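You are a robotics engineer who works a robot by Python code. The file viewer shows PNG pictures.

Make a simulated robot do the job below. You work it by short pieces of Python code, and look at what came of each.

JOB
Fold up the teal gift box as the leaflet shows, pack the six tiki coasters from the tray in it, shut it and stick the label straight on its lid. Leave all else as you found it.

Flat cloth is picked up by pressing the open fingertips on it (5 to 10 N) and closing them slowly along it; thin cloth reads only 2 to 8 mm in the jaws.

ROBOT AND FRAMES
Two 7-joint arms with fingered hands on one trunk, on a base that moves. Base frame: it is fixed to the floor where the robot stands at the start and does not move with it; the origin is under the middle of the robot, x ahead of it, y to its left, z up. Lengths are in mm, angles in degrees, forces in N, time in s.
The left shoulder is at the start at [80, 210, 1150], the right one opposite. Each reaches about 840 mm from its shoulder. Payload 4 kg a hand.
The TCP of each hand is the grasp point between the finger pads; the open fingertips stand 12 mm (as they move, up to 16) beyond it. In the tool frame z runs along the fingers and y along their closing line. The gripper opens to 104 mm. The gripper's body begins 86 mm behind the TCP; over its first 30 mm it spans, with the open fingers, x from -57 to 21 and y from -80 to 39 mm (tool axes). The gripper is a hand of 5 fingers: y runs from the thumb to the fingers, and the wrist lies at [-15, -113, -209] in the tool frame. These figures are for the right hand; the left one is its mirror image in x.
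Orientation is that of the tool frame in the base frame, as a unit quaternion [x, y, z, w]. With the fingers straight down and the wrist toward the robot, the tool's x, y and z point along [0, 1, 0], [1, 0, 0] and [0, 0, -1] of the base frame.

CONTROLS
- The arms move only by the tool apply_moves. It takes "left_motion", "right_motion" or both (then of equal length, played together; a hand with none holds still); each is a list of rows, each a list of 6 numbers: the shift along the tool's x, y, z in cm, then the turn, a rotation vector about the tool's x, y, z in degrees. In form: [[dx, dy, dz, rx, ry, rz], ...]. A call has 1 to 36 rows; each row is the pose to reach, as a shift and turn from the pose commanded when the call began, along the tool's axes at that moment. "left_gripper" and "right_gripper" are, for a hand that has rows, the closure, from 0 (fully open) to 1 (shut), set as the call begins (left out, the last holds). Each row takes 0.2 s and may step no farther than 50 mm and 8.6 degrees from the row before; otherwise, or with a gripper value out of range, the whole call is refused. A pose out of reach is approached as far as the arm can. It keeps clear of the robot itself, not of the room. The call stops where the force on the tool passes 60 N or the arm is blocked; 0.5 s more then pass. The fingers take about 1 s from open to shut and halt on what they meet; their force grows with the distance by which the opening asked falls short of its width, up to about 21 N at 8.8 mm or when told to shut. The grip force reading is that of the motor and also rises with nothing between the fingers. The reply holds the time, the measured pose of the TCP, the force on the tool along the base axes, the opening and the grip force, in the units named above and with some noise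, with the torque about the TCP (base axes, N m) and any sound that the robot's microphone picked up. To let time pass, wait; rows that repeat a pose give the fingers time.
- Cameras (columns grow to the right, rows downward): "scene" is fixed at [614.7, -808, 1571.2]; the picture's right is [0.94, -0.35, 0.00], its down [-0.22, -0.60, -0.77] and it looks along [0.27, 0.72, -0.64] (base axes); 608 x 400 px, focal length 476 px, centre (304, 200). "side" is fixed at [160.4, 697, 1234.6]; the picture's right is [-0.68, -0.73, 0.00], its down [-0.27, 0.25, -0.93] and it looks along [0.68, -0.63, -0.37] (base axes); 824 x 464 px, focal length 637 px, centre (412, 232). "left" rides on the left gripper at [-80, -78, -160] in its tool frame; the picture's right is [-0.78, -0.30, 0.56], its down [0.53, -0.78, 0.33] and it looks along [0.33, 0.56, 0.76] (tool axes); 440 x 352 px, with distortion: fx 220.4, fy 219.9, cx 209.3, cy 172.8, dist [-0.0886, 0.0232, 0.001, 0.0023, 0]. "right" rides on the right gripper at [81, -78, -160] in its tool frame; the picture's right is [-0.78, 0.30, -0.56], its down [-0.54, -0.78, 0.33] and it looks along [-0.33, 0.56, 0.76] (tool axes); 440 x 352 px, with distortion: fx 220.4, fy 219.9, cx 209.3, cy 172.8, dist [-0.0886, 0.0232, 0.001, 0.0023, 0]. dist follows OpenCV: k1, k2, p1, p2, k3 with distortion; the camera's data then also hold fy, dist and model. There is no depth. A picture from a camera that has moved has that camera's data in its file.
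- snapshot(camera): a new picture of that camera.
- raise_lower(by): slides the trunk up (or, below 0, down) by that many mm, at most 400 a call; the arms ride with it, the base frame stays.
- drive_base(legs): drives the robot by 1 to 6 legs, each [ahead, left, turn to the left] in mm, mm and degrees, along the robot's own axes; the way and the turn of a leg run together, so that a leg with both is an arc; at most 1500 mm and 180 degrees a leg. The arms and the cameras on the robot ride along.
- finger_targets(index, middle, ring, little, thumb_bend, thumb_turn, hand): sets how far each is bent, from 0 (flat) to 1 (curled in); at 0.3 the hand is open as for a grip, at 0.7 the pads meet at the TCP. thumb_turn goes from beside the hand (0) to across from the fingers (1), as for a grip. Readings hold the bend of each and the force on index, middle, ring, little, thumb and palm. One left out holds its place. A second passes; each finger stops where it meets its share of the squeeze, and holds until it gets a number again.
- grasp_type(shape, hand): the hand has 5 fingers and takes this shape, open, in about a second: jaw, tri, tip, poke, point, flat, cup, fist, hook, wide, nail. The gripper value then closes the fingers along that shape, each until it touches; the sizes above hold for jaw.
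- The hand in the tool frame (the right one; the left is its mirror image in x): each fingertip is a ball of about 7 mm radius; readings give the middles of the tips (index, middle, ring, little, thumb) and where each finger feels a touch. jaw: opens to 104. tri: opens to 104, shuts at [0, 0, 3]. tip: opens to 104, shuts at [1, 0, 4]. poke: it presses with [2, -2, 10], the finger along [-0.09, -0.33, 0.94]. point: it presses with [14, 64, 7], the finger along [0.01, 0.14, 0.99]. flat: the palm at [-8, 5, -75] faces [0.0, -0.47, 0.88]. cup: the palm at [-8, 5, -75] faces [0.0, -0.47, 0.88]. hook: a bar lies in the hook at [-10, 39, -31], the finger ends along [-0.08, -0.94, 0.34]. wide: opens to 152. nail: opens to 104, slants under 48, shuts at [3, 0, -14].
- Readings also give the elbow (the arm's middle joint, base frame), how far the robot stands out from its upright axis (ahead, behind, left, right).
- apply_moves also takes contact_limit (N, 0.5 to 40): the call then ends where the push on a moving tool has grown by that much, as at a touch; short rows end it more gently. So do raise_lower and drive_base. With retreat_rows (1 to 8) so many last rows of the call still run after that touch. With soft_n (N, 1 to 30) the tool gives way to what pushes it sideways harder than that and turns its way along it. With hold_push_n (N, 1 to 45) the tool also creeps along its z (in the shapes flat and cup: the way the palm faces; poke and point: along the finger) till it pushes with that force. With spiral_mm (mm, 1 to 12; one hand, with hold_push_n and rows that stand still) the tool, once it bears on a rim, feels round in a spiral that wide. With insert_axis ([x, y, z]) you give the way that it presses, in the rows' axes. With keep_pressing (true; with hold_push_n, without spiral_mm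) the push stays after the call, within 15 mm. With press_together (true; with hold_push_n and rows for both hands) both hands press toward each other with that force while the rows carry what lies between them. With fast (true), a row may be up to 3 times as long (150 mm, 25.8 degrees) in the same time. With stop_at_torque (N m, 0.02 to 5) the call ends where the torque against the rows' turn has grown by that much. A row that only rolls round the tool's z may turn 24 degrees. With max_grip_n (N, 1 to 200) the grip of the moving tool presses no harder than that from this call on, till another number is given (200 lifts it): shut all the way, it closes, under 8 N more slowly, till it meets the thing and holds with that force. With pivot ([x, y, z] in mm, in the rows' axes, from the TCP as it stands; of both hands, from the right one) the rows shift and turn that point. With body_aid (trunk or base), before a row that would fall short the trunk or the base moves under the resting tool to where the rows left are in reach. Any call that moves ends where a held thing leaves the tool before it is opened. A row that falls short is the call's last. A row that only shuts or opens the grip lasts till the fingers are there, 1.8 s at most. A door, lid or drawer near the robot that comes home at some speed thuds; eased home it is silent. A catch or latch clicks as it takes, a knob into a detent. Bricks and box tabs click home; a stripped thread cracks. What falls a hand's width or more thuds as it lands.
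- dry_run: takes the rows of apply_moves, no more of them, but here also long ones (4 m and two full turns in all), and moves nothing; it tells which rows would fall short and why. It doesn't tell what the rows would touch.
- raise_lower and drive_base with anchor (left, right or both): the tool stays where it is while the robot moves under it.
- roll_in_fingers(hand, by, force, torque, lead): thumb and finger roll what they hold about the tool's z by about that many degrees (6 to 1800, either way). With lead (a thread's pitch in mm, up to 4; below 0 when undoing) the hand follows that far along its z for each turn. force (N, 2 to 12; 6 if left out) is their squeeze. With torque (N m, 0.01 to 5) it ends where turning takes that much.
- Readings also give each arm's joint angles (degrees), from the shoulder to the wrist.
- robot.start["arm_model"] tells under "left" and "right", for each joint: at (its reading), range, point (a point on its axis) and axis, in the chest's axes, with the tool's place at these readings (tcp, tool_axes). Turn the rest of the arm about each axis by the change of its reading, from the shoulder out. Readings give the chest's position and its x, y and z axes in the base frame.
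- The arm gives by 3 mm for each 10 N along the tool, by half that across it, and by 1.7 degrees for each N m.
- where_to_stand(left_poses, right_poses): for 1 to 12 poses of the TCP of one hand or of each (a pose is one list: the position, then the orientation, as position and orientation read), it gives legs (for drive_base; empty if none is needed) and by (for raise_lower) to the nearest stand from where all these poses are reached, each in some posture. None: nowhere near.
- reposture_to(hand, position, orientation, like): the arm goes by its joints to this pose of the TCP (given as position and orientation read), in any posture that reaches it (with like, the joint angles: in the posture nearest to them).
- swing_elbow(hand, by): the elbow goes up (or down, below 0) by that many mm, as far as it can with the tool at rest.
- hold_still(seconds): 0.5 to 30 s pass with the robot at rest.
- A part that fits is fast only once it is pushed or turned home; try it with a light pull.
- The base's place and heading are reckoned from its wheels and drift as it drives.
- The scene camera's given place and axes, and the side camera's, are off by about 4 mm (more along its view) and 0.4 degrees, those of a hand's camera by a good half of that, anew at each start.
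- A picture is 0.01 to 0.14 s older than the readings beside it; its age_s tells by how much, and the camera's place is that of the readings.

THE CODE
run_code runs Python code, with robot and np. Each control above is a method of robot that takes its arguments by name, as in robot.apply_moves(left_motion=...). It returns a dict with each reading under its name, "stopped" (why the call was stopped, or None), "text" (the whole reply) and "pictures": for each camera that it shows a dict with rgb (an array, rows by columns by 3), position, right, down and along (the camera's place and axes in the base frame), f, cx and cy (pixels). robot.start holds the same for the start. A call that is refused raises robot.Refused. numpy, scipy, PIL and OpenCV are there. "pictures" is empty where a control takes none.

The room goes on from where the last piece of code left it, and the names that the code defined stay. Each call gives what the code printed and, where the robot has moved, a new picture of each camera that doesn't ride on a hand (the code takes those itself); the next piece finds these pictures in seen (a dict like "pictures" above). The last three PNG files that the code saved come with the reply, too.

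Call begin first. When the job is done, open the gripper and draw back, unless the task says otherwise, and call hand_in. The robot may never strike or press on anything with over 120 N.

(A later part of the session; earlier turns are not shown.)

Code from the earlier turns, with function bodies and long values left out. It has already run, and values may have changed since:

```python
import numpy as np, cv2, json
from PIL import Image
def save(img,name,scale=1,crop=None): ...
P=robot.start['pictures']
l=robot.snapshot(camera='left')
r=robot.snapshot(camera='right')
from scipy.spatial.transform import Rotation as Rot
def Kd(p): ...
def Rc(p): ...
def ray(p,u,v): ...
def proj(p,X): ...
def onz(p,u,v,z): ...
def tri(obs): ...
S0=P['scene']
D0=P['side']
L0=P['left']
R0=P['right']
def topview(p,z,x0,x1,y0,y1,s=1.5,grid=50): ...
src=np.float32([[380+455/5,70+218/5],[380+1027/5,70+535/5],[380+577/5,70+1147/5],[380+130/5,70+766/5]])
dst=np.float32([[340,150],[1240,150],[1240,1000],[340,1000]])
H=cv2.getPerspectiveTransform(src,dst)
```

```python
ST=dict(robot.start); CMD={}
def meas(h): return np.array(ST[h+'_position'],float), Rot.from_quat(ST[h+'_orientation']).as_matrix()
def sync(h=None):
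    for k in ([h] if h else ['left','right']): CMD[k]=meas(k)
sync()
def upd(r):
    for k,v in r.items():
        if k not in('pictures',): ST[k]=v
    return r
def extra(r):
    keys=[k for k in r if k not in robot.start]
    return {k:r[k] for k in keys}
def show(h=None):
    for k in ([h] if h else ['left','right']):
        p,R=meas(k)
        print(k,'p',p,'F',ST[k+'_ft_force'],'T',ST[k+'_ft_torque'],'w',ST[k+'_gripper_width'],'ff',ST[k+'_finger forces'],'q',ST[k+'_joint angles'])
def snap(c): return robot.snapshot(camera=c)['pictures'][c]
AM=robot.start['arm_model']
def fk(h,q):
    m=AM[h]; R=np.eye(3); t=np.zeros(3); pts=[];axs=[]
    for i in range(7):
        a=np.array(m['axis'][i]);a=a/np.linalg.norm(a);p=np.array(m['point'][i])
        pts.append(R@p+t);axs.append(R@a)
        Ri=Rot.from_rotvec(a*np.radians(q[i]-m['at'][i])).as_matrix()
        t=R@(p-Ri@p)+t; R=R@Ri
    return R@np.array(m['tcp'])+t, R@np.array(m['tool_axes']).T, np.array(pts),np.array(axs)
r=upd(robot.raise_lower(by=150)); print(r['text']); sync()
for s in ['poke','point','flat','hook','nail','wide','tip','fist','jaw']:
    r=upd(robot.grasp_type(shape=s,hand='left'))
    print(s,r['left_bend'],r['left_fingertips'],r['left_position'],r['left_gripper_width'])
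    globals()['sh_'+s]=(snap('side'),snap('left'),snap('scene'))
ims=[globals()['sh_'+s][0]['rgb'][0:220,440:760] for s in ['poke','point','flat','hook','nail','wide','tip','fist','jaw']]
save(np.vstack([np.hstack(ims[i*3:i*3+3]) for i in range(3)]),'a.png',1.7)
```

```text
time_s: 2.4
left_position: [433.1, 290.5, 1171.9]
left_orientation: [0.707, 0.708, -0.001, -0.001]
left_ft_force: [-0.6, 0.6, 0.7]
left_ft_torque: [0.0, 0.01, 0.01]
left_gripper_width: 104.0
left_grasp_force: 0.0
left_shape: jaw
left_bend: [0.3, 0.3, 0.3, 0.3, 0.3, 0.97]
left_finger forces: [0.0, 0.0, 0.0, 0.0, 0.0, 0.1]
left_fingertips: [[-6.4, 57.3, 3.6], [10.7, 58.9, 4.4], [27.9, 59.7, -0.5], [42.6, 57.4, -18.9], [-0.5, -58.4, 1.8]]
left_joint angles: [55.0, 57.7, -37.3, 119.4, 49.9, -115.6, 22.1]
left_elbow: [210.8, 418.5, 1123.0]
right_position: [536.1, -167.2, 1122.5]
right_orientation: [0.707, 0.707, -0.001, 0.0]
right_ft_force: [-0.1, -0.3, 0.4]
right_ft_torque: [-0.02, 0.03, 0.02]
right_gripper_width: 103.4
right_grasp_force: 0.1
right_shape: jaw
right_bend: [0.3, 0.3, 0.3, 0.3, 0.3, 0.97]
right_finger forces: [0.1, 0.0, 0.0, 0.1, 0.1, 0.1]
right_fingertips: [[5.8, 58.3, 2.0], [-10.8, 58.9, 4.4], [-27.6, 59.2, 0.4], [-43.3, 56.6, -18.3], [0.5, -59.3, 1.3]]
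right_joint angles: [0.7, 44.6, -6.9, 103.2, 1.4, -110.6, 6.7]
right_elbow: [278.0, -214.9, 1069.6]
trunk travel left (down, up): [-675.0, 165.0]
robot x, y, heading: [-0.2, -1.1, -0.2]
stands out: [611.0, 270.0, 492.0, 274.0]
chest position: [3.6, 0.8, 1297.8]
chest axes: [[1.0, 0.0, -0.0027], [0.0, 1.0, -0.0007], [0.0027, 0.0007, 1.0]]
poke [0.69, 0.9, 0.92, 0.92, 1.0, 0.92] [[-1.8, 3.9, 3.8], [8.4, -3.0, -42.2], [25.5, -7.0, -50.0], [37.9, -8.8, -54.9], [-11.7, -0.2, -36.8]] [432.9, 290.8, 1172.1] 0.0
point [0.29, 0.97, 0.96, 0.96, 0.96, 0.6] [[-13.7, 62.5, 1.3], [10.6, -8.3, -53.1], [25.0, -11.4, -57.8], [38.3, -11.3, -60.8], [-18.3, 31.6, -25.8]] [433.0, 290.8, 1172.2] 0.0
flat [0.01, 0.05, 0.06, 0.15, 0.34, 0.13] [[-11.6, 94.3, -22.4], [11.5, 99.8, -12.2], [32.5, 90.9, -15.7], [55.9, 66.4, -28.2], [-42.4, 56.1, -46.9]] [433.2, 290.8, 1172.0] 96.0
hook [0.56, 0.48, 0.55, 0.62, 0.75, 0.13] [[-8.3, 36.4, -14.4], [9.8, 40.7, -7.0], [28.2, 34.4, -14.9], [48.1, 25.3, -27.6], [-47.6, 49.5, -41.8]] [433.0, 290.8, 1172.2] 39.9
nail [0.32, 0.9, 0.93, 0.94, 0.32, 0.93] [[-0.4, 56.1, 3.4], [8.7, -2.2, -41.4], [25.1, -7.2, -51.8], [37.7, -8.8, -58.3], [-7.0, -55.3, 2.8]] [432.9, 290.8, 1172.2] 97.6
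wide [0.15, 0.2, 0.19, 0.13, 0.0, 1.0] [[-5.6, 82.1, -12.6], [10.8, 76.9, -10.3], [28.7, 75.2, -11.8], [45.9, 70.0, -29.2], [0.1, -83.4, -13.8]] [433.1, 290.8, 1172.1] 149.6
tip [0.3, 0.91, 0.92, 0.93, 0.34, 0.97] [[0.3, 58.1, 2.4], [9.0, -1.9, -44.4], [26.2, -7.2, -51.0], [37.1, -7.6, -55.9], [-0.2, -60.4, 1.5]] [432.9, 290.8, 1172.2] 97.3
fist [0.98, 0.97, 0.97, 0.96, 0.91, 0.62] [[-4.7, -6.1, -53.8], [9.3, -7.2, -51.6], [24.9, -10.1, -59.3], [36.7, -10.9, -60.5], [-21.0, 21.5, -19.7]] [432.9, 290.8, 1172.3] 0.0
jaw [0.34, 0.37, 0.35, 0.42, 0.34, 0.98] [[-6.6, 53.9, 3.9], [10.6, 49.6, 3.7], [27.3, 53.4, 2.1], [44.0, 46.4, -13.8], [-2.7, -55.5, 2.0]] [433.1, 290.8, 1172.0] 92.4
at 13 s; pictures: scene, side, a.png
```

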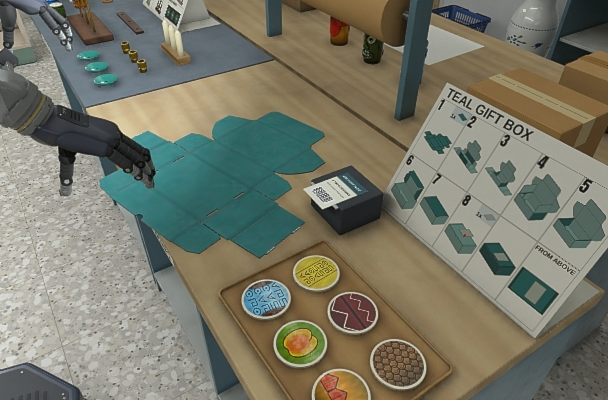

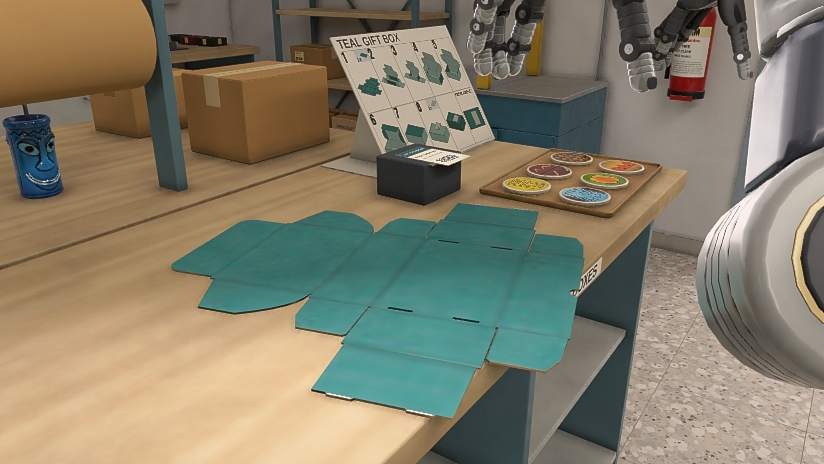

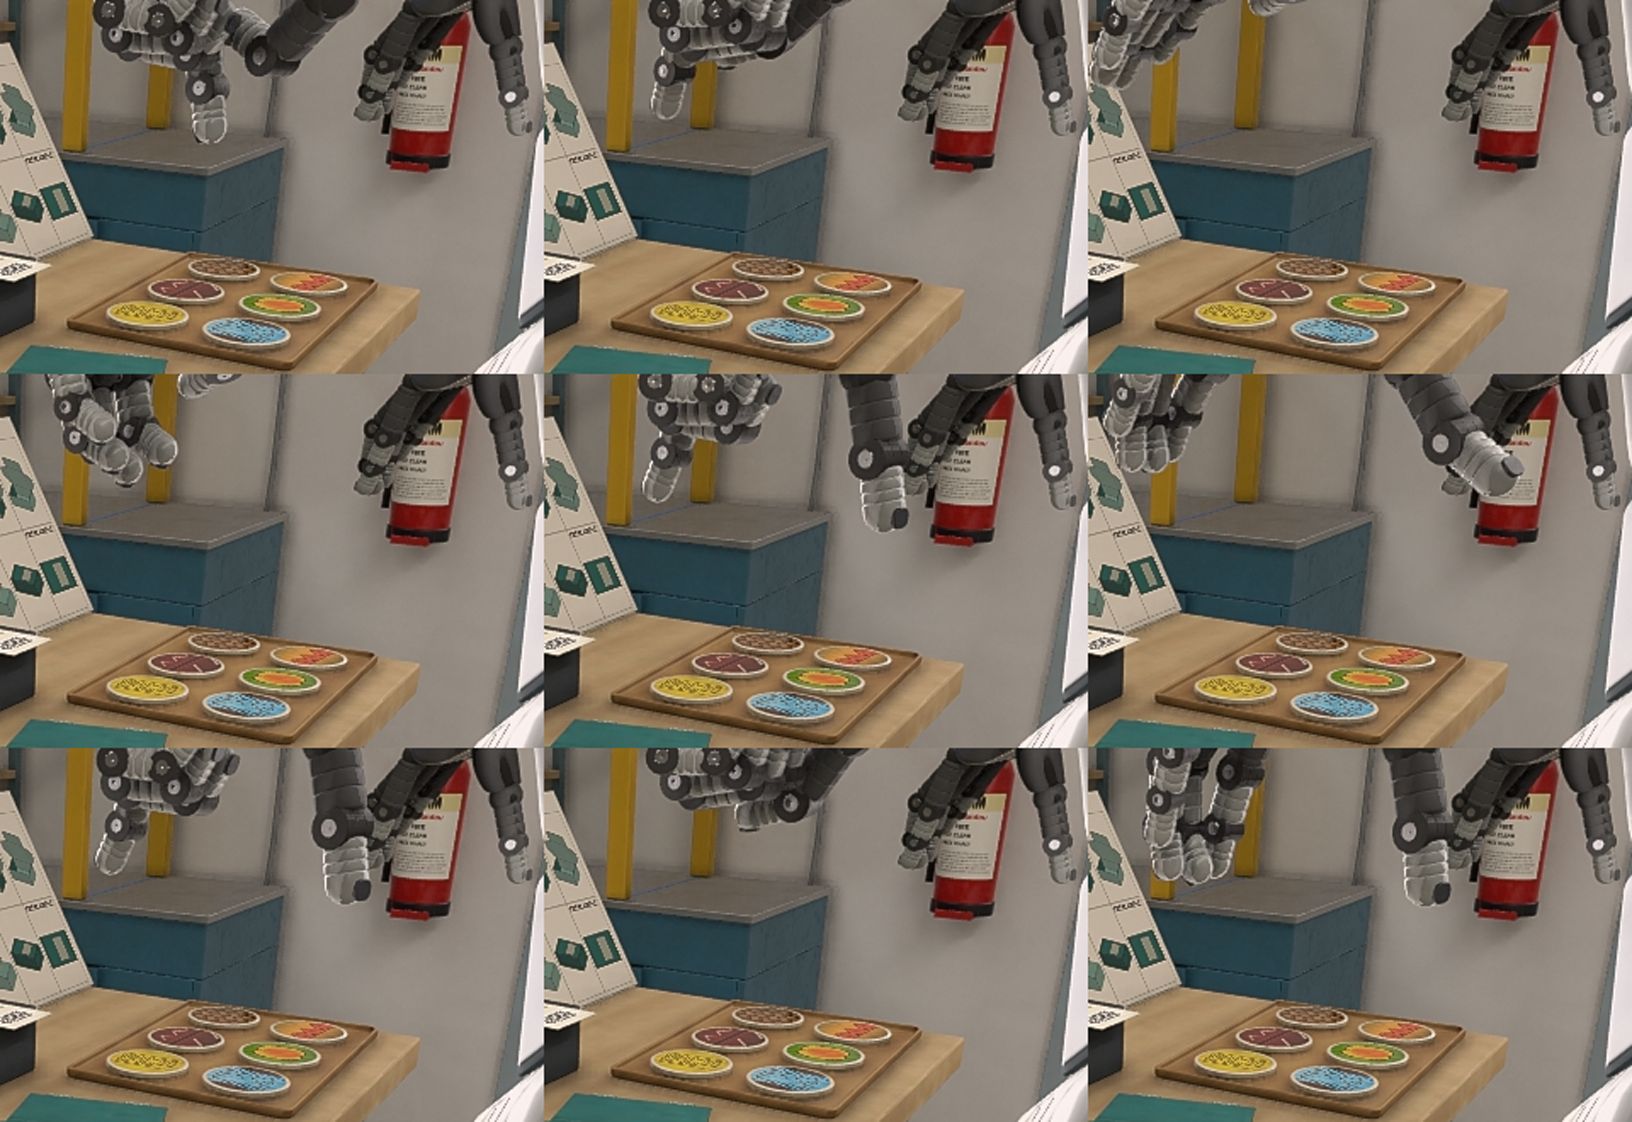

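```python
RD=np.array([[0,1,0],[1,0,0],[0,0,-1.]]).T
def Rz(a): return Rot.from_euler('z',a,degrees=True).as_matrix()
def Ry(a): return Rot.from_euler('y',a,degrees=True).as_matrix()
def Rx(a): return Rot.from_euler('x',a,degrees=True).as_matrix()
def Rax(ax,a): ax=np.array(ax,float); return Rot.from_rotvec(ax/np.linalg.norm(ax)*np.radians(a)).as_matrix()
def ori(yaw=0,pitch=0,roll=0):
    # pitch>0: fingers swing forward (tool z toward heading); roll>0: fingers swing to the left
    return Rz(yaw)@Rx(roll)@Ry(-pitch)@RD
def rang(A,B): return np.degrees(np.linalg.norm(Rot.from_matrix(A.T@B).as_rotvec()))
def nsteps(a,b,step,astep): return max(1,int(np.ceil(max(np.linalg.norm(b[0]-a[0])/step,rang(a[1],b[1])/astep)-1e-6)))
def lerp(a,b,n):
    rv=Rot.from_matrix(a[1].T@b[1]).as_rotvec()
    return [(a[0]+(b[0]-a[0])*i/n,a[1]@Rot.from_rotvec(rv*i/n).as_matrix()) for i in range(1,n+1)]
def torows(c,poses):
    return [[float(x) for x in list(c[1].T@(p-c[0])/10)+list(np.degrees(Rot.from_matrix(c[1].T@R).as_rotvec()))] for p,R in poses]
LAST={}
def go(L=None,R=None,step=30,astep=6,lg=None,rg=None,hold=0,quiet=False,**kw):
    W={}
    for h,w in(('left',L),('right',R)):
        if w is None: continue
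        if isinstance(w,tuple): w=[w]
        W[h]=[(np.array(p,float),np.array(Rm)) for p,Rm in w]
    n=max(len(w) for w in W.values())
    for h in W: W[h]=W[h]+[W[h][-1]]*(n-len(W[h]))
    seq={h:[] for h in W}; prev={h:CMD[h] for h in W}
    for i in range(n):
        k=max(nsteps(prev[h],W[h][i],step,astep) for h in W)
        for h in W: seq[h]+=lerp(prev[h],W[h][i],k); prev[h]=W[h][i]
    for h in W: seq[h]+=[seq[h][-1]]*hold
    N=len(next(iter(seq.values()))); r=None
    for s in range(0,N,36):
        a=dict(kw)
        for h in W: a[h+'_motion']=torows(CMD[h],seq[h][s:s+36])
        if s==0:
            if lg is not None: a['left_gripper']=float(lg)
            if rg is not None: a['right_gripper']=float(rg)
        r=upd(robot.apply_moves(**a)); LAST['r']=r
        ex=extra(r)
        if ex and not quiet: print('  extra',ex)
        bad=r['stopped'] is not None
        for h in W:
            CMD[h]=seq[h][s:s+36][-1]
            e=np.linalg.norm(meas(h)[0]-CMD[h][0]); ea=rang(meas(h)[1],CMD[h][1])
            if bad or 'hold_push_n' in kw or 'soft_n' in kw: resync(h)
            elif e>6 or ea>3: print('  OFF',h,round(e,1),round(ea,1), meas(h)[0]-CMD[h][0]); bad=True; resync(h)
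        if bad:
            print('  stopped:',r['stopped']); break
    return r
def resync(h):
    p,R=meas(h); f=R.T@np.array(ST[h+'_ft_force'])
    CMD[h]=(p-R@(f*np.array([.15,.15,.3])),R)
def dry(h,w):
    if isinstance(w,tuple): w=[w]
    return robot.dry_run(**{h+'_motion':torows(CMD[h],[(np.array(p,float),R) for p,R in w])})['text']
def shape(h,s):
    r=upd(robot.grasp_type(shape=s,hand=h)); r=upd(robot.hold_still(seconds=0.5)); return r
def tips(h):
    p,R=meas(h); return p+np.array(ST[h+'_fingertips'])@R.T
print(dry('left',([620,300,1000],ori(40))))
r=go(L=([620,300,1000],ori(40))); show('left'); print(r['text'][-300:])
names=['poke','point','flat','hook','nail','jaw']
ims=[];SH={}
for s in names:
    r=shape('left',s); SH[s]=(snap('side'),meas('left'),r['left_fingertips'])
    print(s,r['left_bend'],r['left_fingertips'])
    ims.append(SH[s][0]['rgb'][20:300,230:570])
save(np.vstack([np.hstack(ims[i*3:i*3+3]) for i in range(2)]),'a.png',1.6)
```

```text
every row is in reach
left fingertips at the last pose, as now bent (base frame): [[667.0, 330.0, 998.0], [655.0, 343.0, 996.0], [647.0, 356.0, 999.0], [632.0, 365.0, 1017.0], [575.0, 260.0, 998.0]]
  extra {"left joints allow a turn about the tool's z of": [130.0, -80.0]}
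left p [621.3 299.6 999.8] F [-0.4, 0.6, 0.7] T [0.03, 0.0, -0.01] w 96.8 ff [0.0, 0.1, 0.1, 0.1, 0.1, 0.0] q [35.5, 53.7, -57.1, 75.4, 12.7, -86.7, 58.3]
ft joints allow a turn about the tool's z of: [130.0, -80.0]
trunk travel left (down, up): [-675.0, 165.0]
robot x, y, heading: [-0.2, -1.1, -0.2]
stands out: [681.0, 270.0, 435.0, 275.0]
chest position: [4.2, 0.5, 1300.2]
chest axes: [[1.0, 0.0, -0.0033], [0.0, 1.0, -0.0005], [0.0033, 0.0005, 1.0]]
poke [0.71, 0.93, 0.95, 0.96, 1.0, 1.0] [[-2.7, -0.7, 2.7], [9.2, -4.9, -46.4], [25.4, -6.7, -54.7], [37.2, -9.2, -62.5], [-6.4, -2.8, -41.3]]
point [0.29, 1.0, 1.0, 1.0, 1.0, 0.87] [[-12.5, 59.0, 2.5], [9.8, -7.1, -57.5], [25.4, -9.3, -61.7], [37.0, -9.9, -67.1], [-17.4, 31.9, -26.6]]
flat [0.01, 0.0, 0.0, 0.02, 0.32, 0.0] [[-10.8, 94.1, -21.9], [10.9, 106.5, -19.4], [33.2, 97.7, -23.6], [54.9, 73.3, -33.3], [-40.4, 55.7, -46.7]]
hook [0.6, 0.52, 0.58, 0.67, 0.75, 0.14] [[-8.0, 33.6, -16.5], [9.8, 37.3, -10.0], [27.9, 30.9, -16.0], [46.7, 22.2, -29.6], [-48.4, 48.1, -41.2]]
nail [0.3, 0.93, 0.95, 0.96, 0.33, 0.97] [[-0.5, 58.1, 2.1], [9.3, -3.7, -47.0], [24.9, -6.7, -54.6], [35.2, -7.9, -61.2], [-0.4, -58.9, 2.3]]
jaw [0.3, 0.3, 0.3, 0.32, 0.33, 0.97] [[-6.2, 58.1, 3.4], [10.7, 59.2, 4.1], [27.0, 59.4, -0.1], [43.1, 55.6, -17.9], [-0.4, -58.9, 2.3]]
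at 25 s; pictures: scene, side, a.png
```

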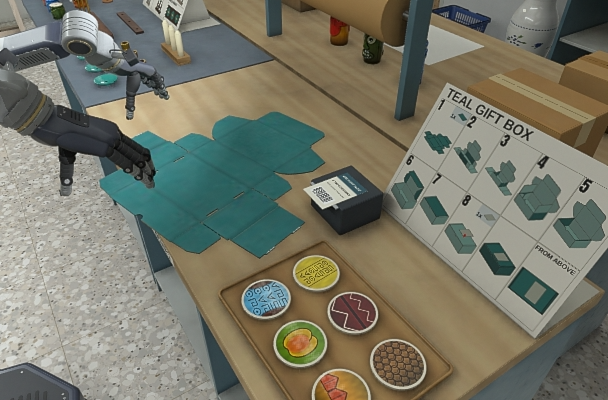

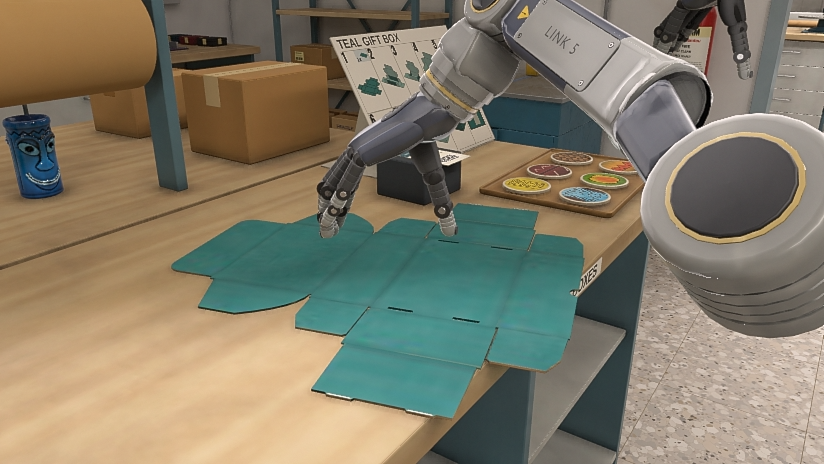

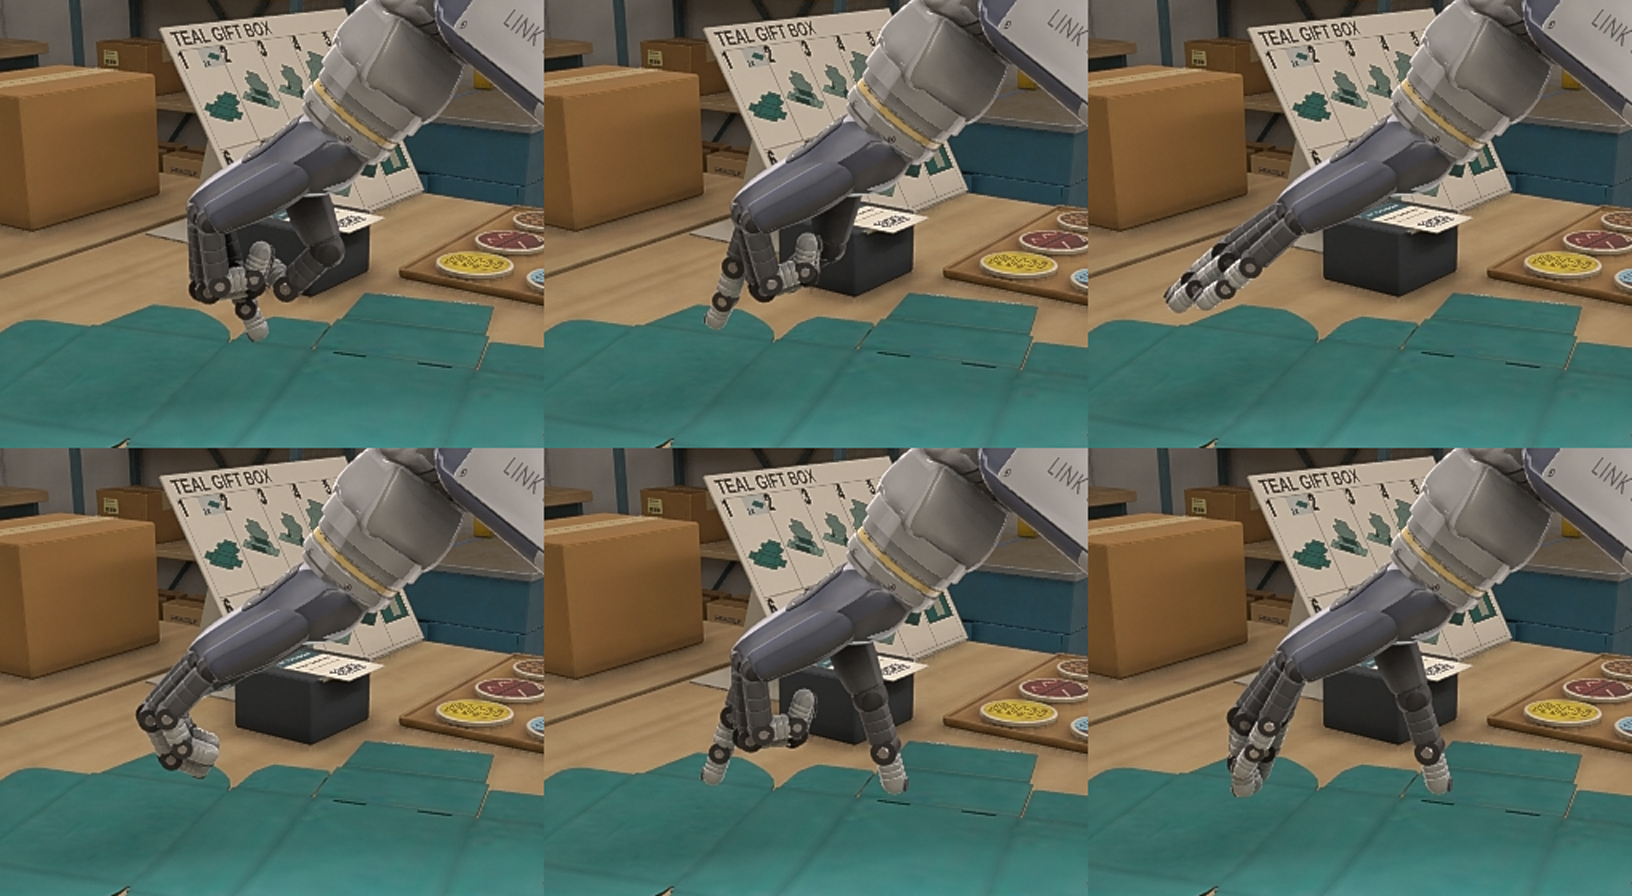

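```python
S=seen['scene'];D=seen['side']
for uv in [(86,113),(178,270),(246,399),(270,62),(607,292)]: print(uv,onz(S,*uv,867))
for uv in [(686,171),(470,390),(405,463)]: print(uv,onz(D,*uv,867))
for uv in [(213,393),(155,275),(90,150)]: print('floor',uv,onz(S,*uv,0))
for z in (200,300): print([onz(S0,*uv,z) for uv in [(25,363),(70,388),(80,399)]])
r=go(R=([450,-120,1050],ori(0,-25)),L=([450,250,1100],ori(0,0)))
show()
save(np.hstack([snap('right')['rgb'],snap('left')['rgb']]),'a.png',1.5)
```

```text
(86, 113) [440.4 597.2 867. ]
(178, 270) [ 601.4 -126.1  867. ]
(246, 399) [ 658.8 -429.6  867. ]
(270, 62) [1062.5  759.1  867. ]
(607, 292) [1350.  -460.5  867. ]
(686, 171) [ 705.6 -570.4  867. ]
(470, 390) [499.3 308.5 867. ]
(405, 463) [468.  420.9 867. ]
floor (213, 393) [611.2  97.1  -0. ]
floor (155, 275) [486.6 718.9  -0. ]
floor (90, 150) [ 241.6 1850.4    0. ]
[array([ 68.9, 289.4, 200. ]), array([204.6, 148.9, 200. ]), array([233.1, 101.1, 200. ])]
[array([108.7, 209.3, 300. ]), array([234.5,  79.2, 300. ]), array([261. ,  34.8, 300. ])]
  extra {"left joints allow a turn about the tool's z of": [210.0, -120.0], "right joints allow a turn about the tool's z of": [110.0, -140.0]}
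left p [ 448.4  249.3 1099.4] F [-0.9, -0.6, -0.4] T [0.02, 0.02, 0.0] w 98.7 ff [0.0, 0.1, 0.1, 0.0, 0.0, 0.0] q [58.8, 48.6, -56.2, 121.5, 38.9, -102.5, 26.2]
right p [ 449.6 -117.6 1051.3] F [0.6, 0.1, -0.2] T [0.02, 0.05, 0.0] w 103.4 ff [0.0, 0.0, 0.0, 0.0, 0.0, 0.0] q [25.5, 53.7, -53.8, 98.4, 41.7, -115.4, 43.7]
at 27 s; pictures: scene, side, a.png
```

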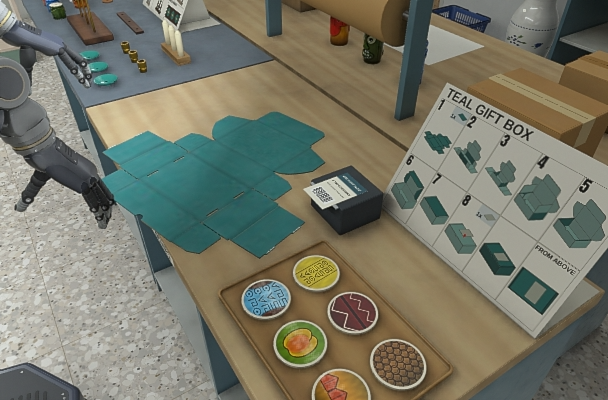

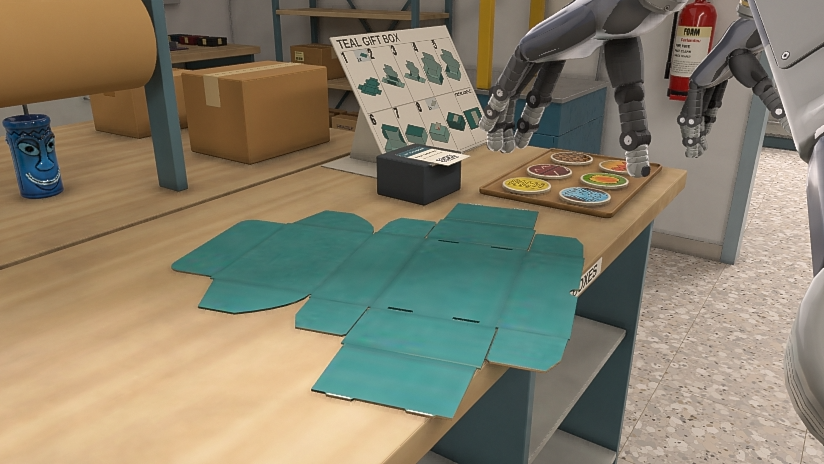

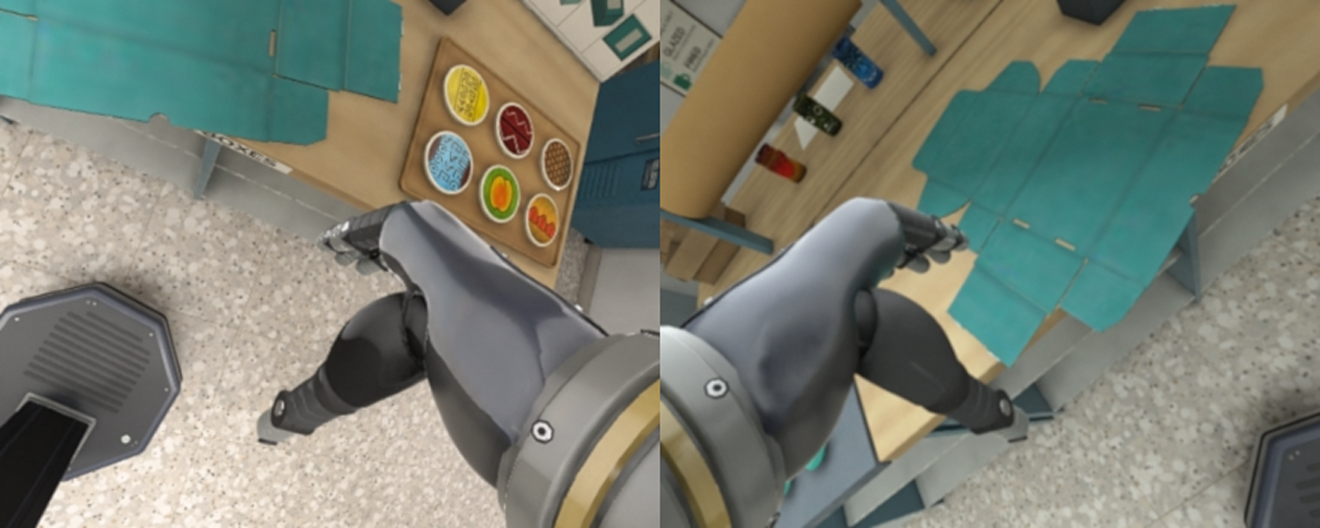

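```python
BX={'c':np.array([681.,138,869]),'yaw':29.3}
def B(u,v,w=0): return BX['c']+Rz(BX['yaw'])@np.array([u,v,w],float)
def toB(X): return (np.array(X,float)-BX['c'])@Rz(BX['yaw'])
def Bo(yaw=0,pitch=0,roll=0): return Rz(BX['yaw'])@ori(yaw,pitch,roll)
def boxview(p,w=0,u0=-200,u1=420,v0=-320,v1=320,s=2,grid=50):
    us=np.arange(u1,u0,-1/s); vs=np.arange(v1,v0,-1/s)
    U,V=np.meshgrid(us,vs,indexing='ij')
    X=BX['c']+np.stack([U.ravel(),V.ravel(),np.full(U.size,w)],1)@Rz(BX['yaw']).T
    uv=proj(p,X).reshape(U.shape+(2,)).astype(np.float32)
    im=np.ascontiguousarray(cv2.remap(p['rgb'],uv[...,0],uv[...,1],cv2.INTER_CUBIC))
    if grid:
        for x in np.arange(np.ceil(u0/grid)*grid,u1,grid):
            r=int((u1-x)*s); cv2.putText(im,str(int(x)),(0,r),0,0.4,(255,0,0),1)
            for y in np.arange(np.ceil(v0/grid)*grid,v1,grid):
                cv2.drawMarker(im,(int((v1-y)*s),r),(255,0,0),cv2.MARKER_CROSS,5,1)
        for y in np.arange(np.ceil(v0/grid)*grid,v1,grid):
            cv2.putText(im,str(int(y)),(int((v1-y)*s)-12,12),0,0.4,(255,0,0),1)
    return im
def enh(im,clip=3):
    lab=cv2.cvtColor(im,cv2.COLOR_RGB2LAB); lab[...,0]=cv2.createCLAHE(clip,(4,4)).apply(lab[...,0]); return cv2.cvtColor(lab,cv2.COLOR_LAB2RGB)
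S1=seen['scene'];D1=seen['side'];L1=snap('left');R1=snap('right')
save(enh(boxview(D1)),'a.png');save(enh(boxview(S1)),'b.png')
```

```text
at 27 s; pictures: a.png, b.png
```

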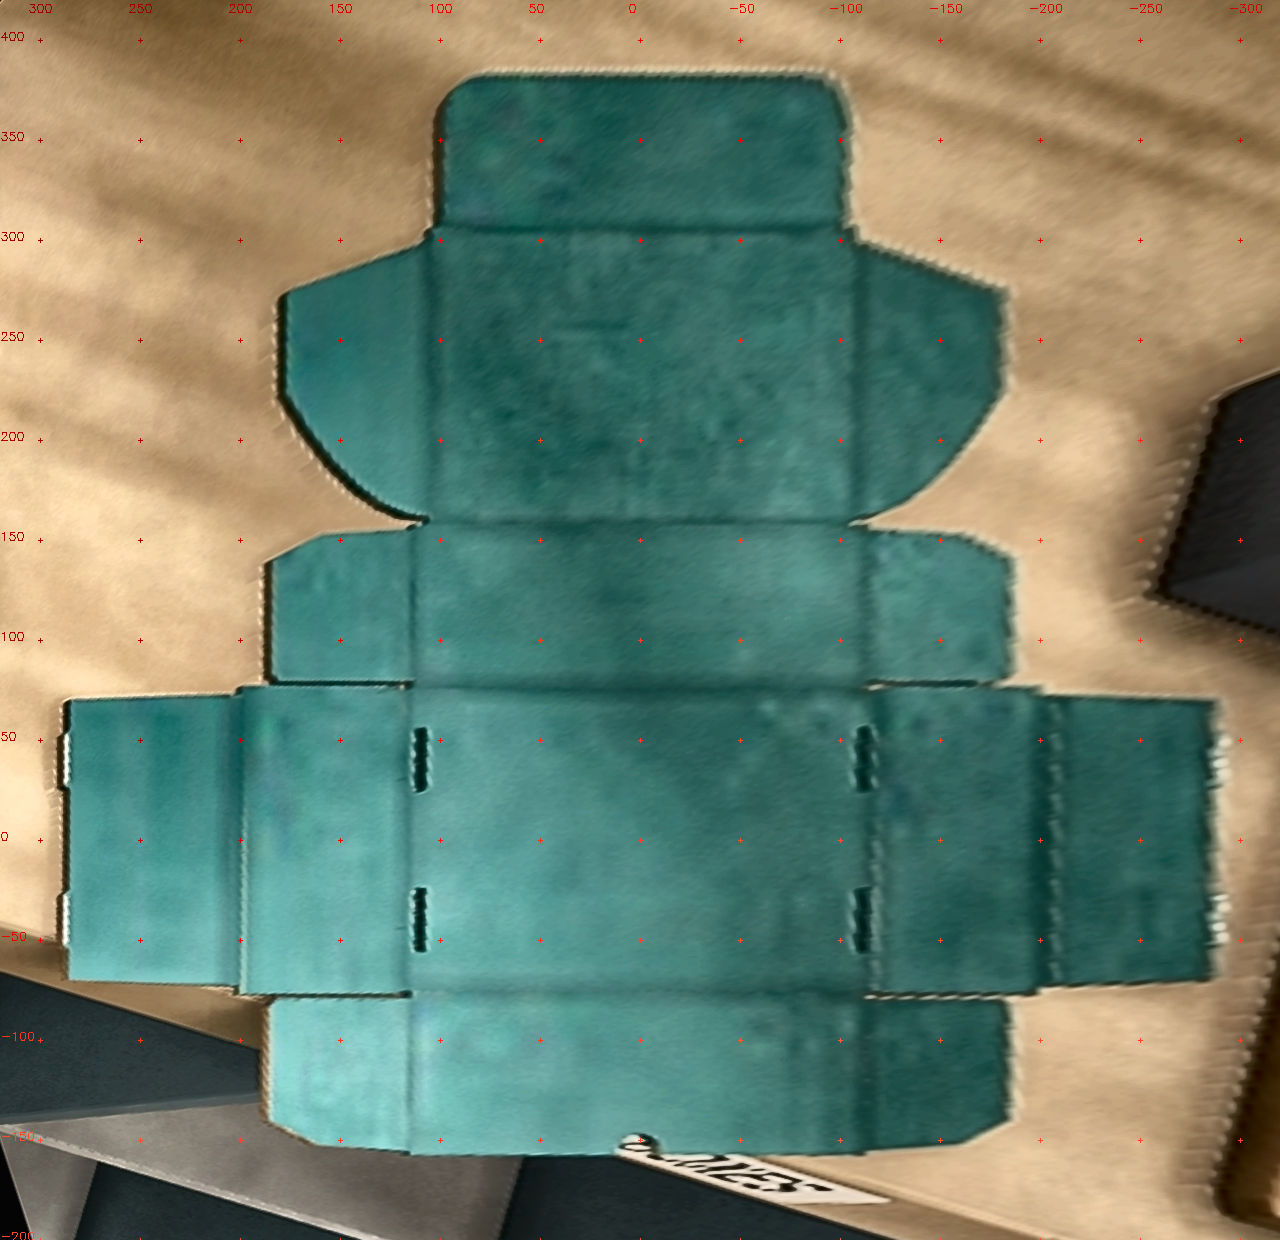

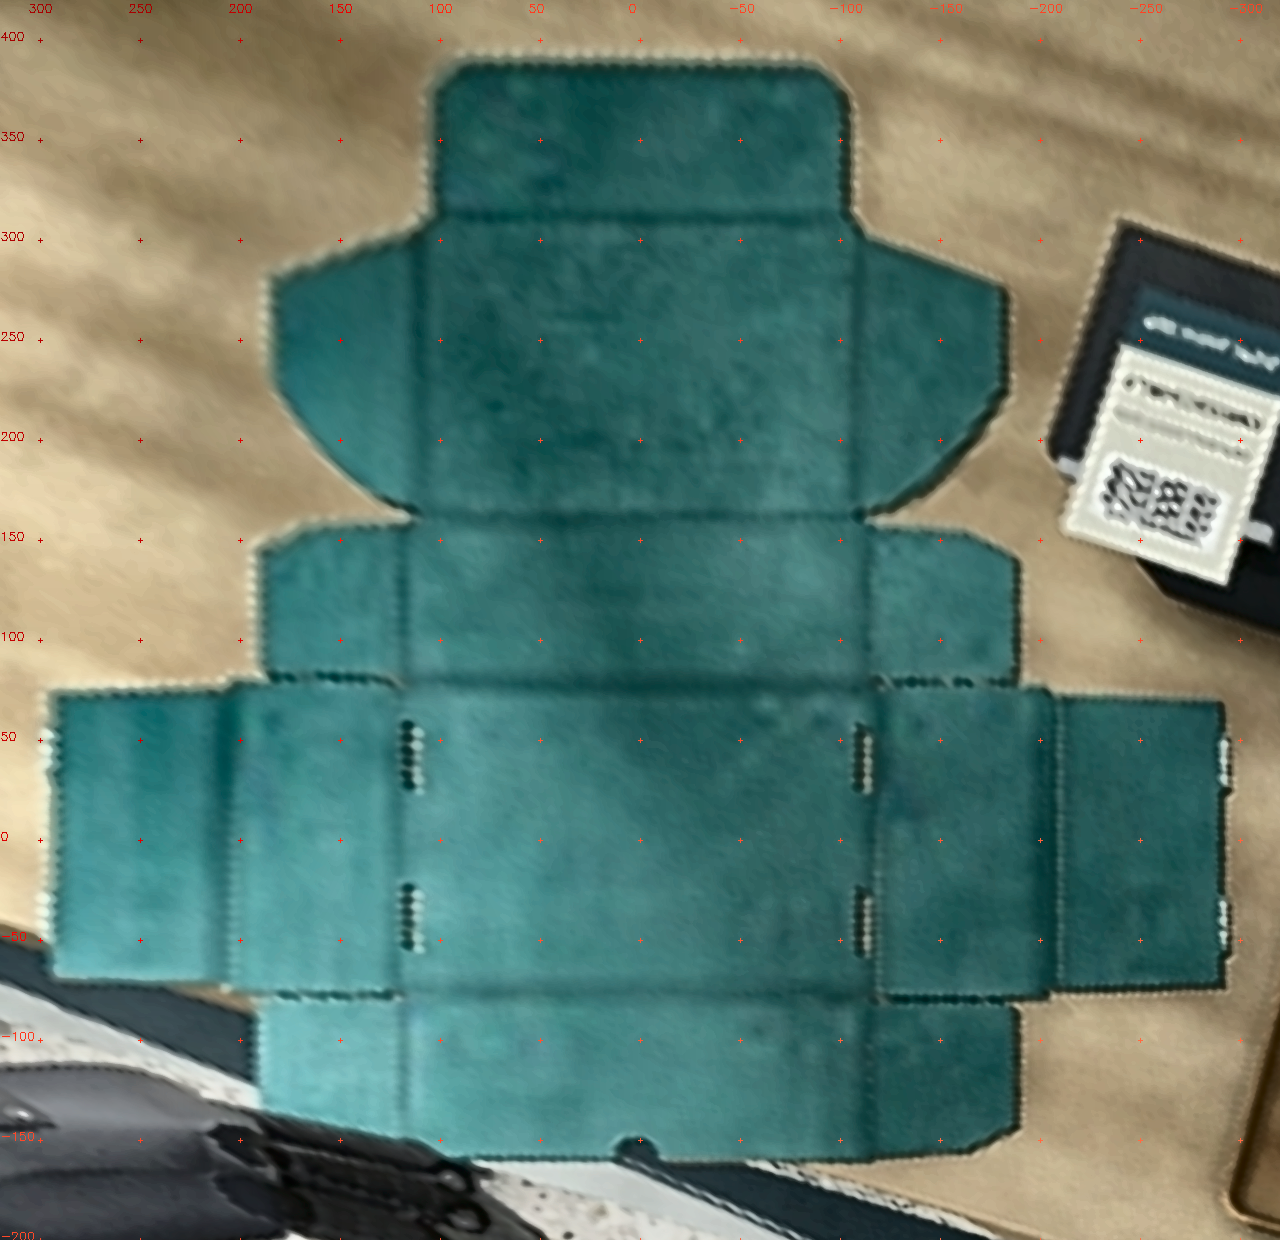

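```python
tgt=B(-540,0); print(tgt)
r=upd(robot.drive_base(legs=[[float(tgt[0]),float(tgt[1]),0],[0,0,29.5]])); print(r['stopped'],r['robot x, y, heading']); sync()
r=go(R=(B(-60,-130,200),Bo(0,0)),L=(B(-60,130,200),Bo(0,0)))
show(); print(ST['left_elbow'],ST['right_elbow'],ST['chest position'])
L2=snap('left');R2=snap('right')
save(np.hstack([enh(boxview(L2,s=1.25)),enh(boxview(R2,s=1.25))]),'a.png')
```

```text
[ 210.1 -126.3  869. ]
None [203.3, -127.2, 28.6]
  extra {"left joints allow a turn about the tool's z of": [220.0, -120.0], "right joints allow a turn about the tool's z of": [120.0, -210.0]}
left p [ 565.5  219.  1068.2] F [0.5, -1.0, 0.1] T [-0.01, 0.05, -0.01] w 98.7 ff [0.0, 0.0, 0.0, 0.0, 0.1, 0.0] q [35.0, 49.5, -62.7, 113.2, 24.8, -101.3, 44.4]
right p [ 690.5   -4.6 1070.5] F [-0.2, 0.0, 0.2] T [0.03, 0.0, -0.01] w 103.6 ff [0.0, 0.1, 0.1, 0.0, 0.0, 0.1] q [37.5, 53.4, -66.8, 113.2, 28.6, -98.7, 47.3]
[255.5, 305.1, 1095.7] [603.6, -324.5, 1115.5] [205.3, -123.8, 1298.7]
at 33 s; pictures: scene, side, a.png
```

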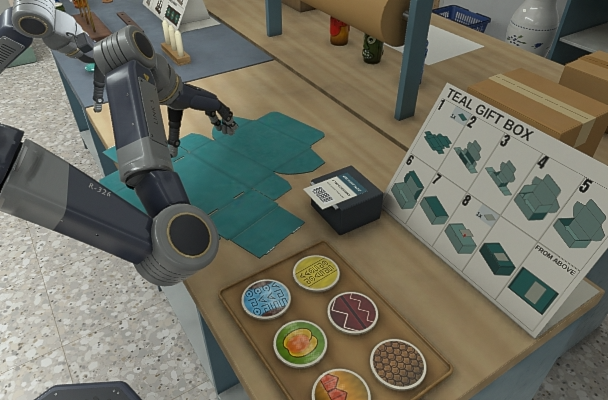

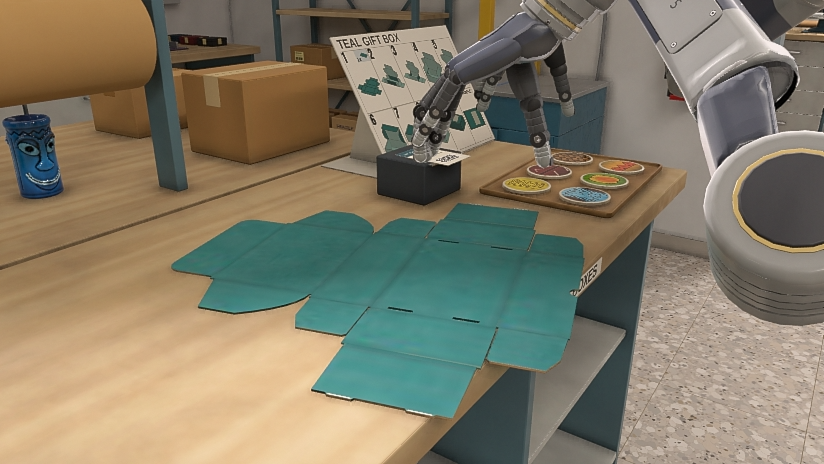

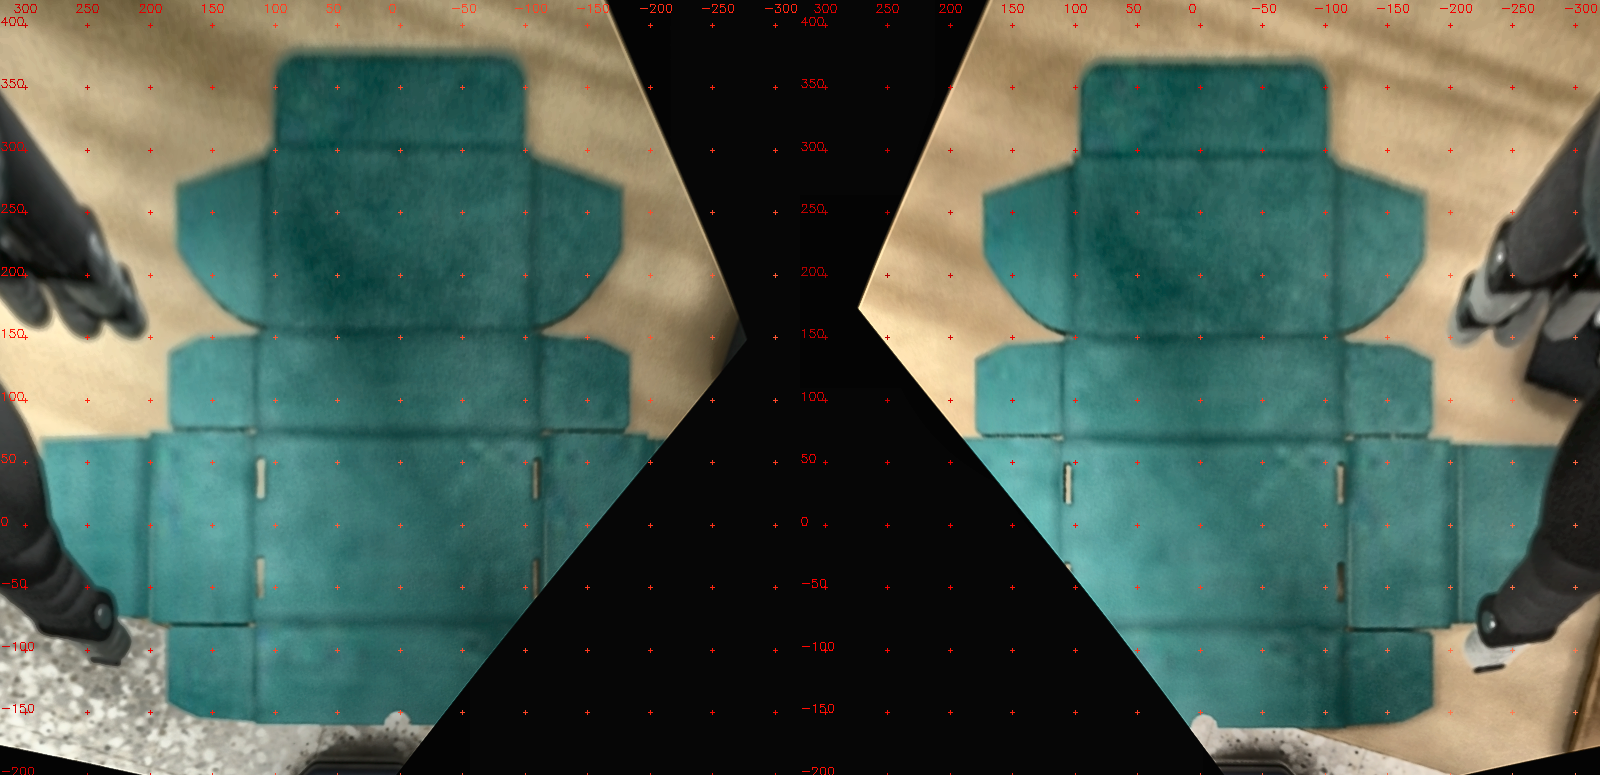

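```python
BX['c']=B(-4,-1,0)
Rh=Bo(70,0)
print(dry('right',[(B(15,-30,100),Rh),(B(15,-30,10),Rh)]))
go(L=(B(-150,200,180),Bo(0,0)),quiet=True)
go(R=(B(15,-30,100),Rh),quiet=True); go(R=(B(15,-30,25),Rh),quiet=True)
r=go(R=(B(15,-30,-5),Rh),step=2,contact_limit=4); print(r['text'][:200])
r=upd(robot.hold_still(seconds=0.6)); show('right'); print(np.array([toB(t) for t in tips('right')]), toB(CMD['right'][0]),ST['right_elbow'])
r=upd(robot.finger_targets(index=0,middle=1,ring=1,little=1,thumb_bend=1,thumb_turn=0.8,hand='left'));r=upd(robot.hold_still(seconds=0.8))
print(r['left_bend'],r['left_fingertips'],r['left_shape'])
```

```text
every row is in reach
right fingertips at the last pose, as now bent (base frame): [[689.0, 173.0, 877.0], [706.0, 177.0, 876.0], [722.0, 179.0, 880.0], [737.0, 180.0, 899.0], [714.0, 59.0, 878.0]]
  extra {'right_touch': [None, [-7.0, 61.7, 12.6], None, None, None], "right joints allow a turn about the tool's z of": [160.0, -50.0], 'stopped in row 13 (right hand)': "the force on the tool changed by as much as was asked; the commanded pose now lies on the row's line, as far along as the tool got"}
  stopped: stopped in row 13 (right hand): the force on the tool changed by as much as was asked; the commanded pose now lies on the row's line, as far along as the tool got
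time_s: 41.3
left_position: [451.8, 232.5, 1046.9]
left_orientation: [0.506, 0.862, -0.001, 0.0]
left_ft_force: [0.2, 0.1, -0.2]
left_ft_torque: [-0.01, 0.0, 0.05]
left_gripper_width: 98.7
left_grasp_
right p [702.9 117.3 873.9] F [0.8, 0.2, 0.0] T [0.03, 0.02, 0.02] w 103.8 ff [0.0, 0.5, 0.0, 0.0, 0.0, 0.0] q [21.8, 49.7, -68.9, 58.8, 72.7, -56.6, -48.6]
[[ 27.5  29.    3.2]
 [ 43.3  23.9   0.9]
 [ 59.2  18.4   4.9]
 [ 73.   10.5  23.6]
 [ -7.8 -83.3   3.2]] [ 13.  -27.8   4.6] [598.3, -259.6, 1101.0]
[0.14, 0.78, 0.77, 0.73, 1.0, 0.4] [[-10.2, 79.1, -7.6], [9.8, -5.3, -13.8], [24.7, -7.5, -13.5], [39.7, -1.7, -11.6], [-22.4, 35.3, -34.8]] fingers
at 44 s; pictures: scene, side
```

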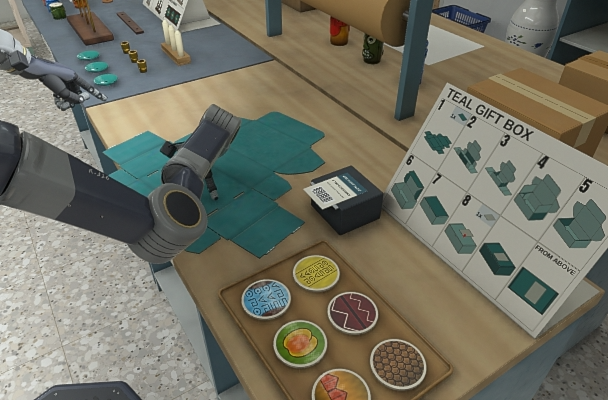

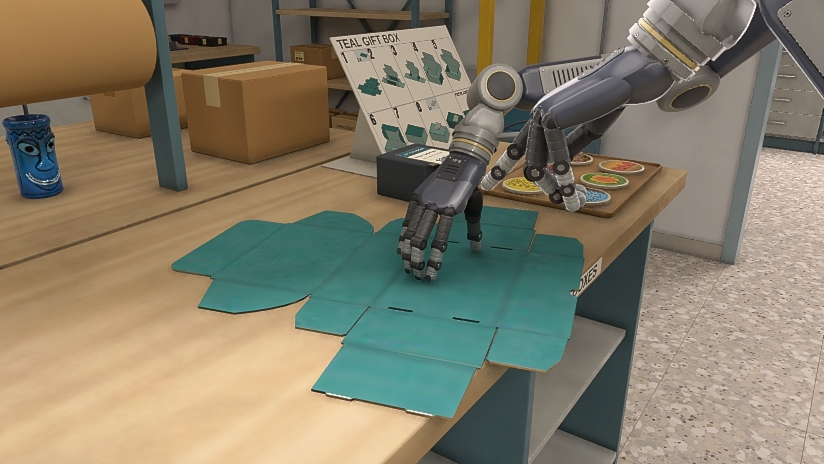

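```python
BX['c'][2]=862
r=upd(robot.hold_still(seconds=1.5));print(r['left_bend'],r['left_fingertips'],r['left_finger forces'])
r=shape('left','flat');r=upd(robot.hold_still(seconds=1));print(r['left_bend'],r['left_fingertips'])
r=go(R=CMD['right'],hold=3,hold_push_n=10,keep_pressing=True); show('right')
print(r['text'])
```

```text
[0.0, 0.93, 0.91, 0.75, 1.0, 0.85] [[-12.3, 96.5, -25.5], [8.8, -18.5, -44.8], [22.4, -23.3, -43.8], [36.3, -5.0, -15.1], [-18.7, 35.4, -34.8]] [0.1, 0.0, 0.1, 0.1, 0.0, 0.1]
[0.0, 0.0, 0.0, 0.0, 0.7, 0.0] [[-12.3, 96.5, -25.5], [11.2, 105.9, -18.4], [32.2, 97.7, -24.5], [55.4, 75.8, -35.9], [-39.8, 56.2, -46.5]]
  extra {'left_mean force': [0.05, -0.06, 0.07], 'right_mean force': [0.1, -1.54, 7.44], 'right_still pressing with': 10, 'right_touch': [None, [-8.4, 61.7, 11.1], None, None, [-0.1, -59.4, 8.3]], "right joints allow a turn about the tool's z of": [160.0, -50.0]}
right p [703.6 116.6 874.6] F [-0.4, -2.2, 9.9] T [0.57, -0.01, 0.0] w 103.9 ff [0.0, 9.6, 0.0, 0.1, 0.5, 0.1] q [21.8, 49.3, -68.4, 58.3, 73.3, -56.1, -49.8]
time_s: 48.7
left_position: [450.5, 231.7, 1047.1]
left_orientation: [0.507, 0.862, -0.001, 0.0]
left_ft_force: [0.7, 0.2, -0.5]
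left_mean force: [0.05, -0.06, 0.07]
left_ft_torque: [-0.01, 0.05, 0.03]
left_gripper_width: 0.3
left_grasp_force: 0.1
left_shape: flat
left_bend: [0.0, 0.0, 0.0, 0.0, 0.7, 0.0]
left_finger forces: [0.1, 0.0, 0.0, 0.0, 0.0, 0.0]
left_fingertips: [[-12.3, 96.5, -25.5], [11.2, 105.9, -18.4], [32.2, 97.7, -24.5], [55.4, 75.8, -35.9], [-39.8, 56.2, -46.5]]
left_joint angles: [66.1, 34.4, -77.7, 133.6, 21.5, -101.7, 32.7]
left_elbow: [138.8, 262.9, 1051.4]
right_position: [703.6, 116.6, 874.6]
right_orientation: [-0.081, 0.997, 0.01, 0.001]
right_ft_force: [-0.4, -2.2, 9.9]
right_mean force: [0.1, -1.54, 7.44]
right_still pressing with: 10
right_ft_torque: [0.57, -0.01, 0.0]
right_gripper_width: 103.9
right_grasp_force: 0.0
right_shape: jaw
right_bend: [0.3, 0.3, 0.3, 0.3, 0.3, 0.97]
right_finger forces: [0.0, 9.6, 0.0, 0.1, 0.5, 0.1]
right_fingertips: [[5.8, 58.3, 2.0], [-9.5, 58.9, 4.1], [-27.6, 59.2, 0.4], [-43.3, 56.6, -18.3], [-0.8, -59.5, 1.5]]
right_touch: [-, [-8.4, 61.7, 11.1], -, -, [-0.1, -59.4, 8.3]]
right_joint angles: [21.8, 49.3, -68.4, 58.3, 73.3, -56.1, -49.8]
right_elbow: [600.5, -261.2, 1100.1]
right joints allow a turn about the tool's z of: [160.0, -50.0]
trunk travel left (down, up): [-675.0, 165.0]
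robot x, y, heading: [203.4, -127.2, 28.5]
stands out: [625.0, 270.0, 438.0, 387.0]
chest position: [203.5, -126.1, 1298.8]
chest axes: [[0.8767, 0.481, -0.0011], [-0.481, 0.8767, 0.0], [0.001, 0.0005, 1.0]]
at 49 s; pictures: scene, side
```

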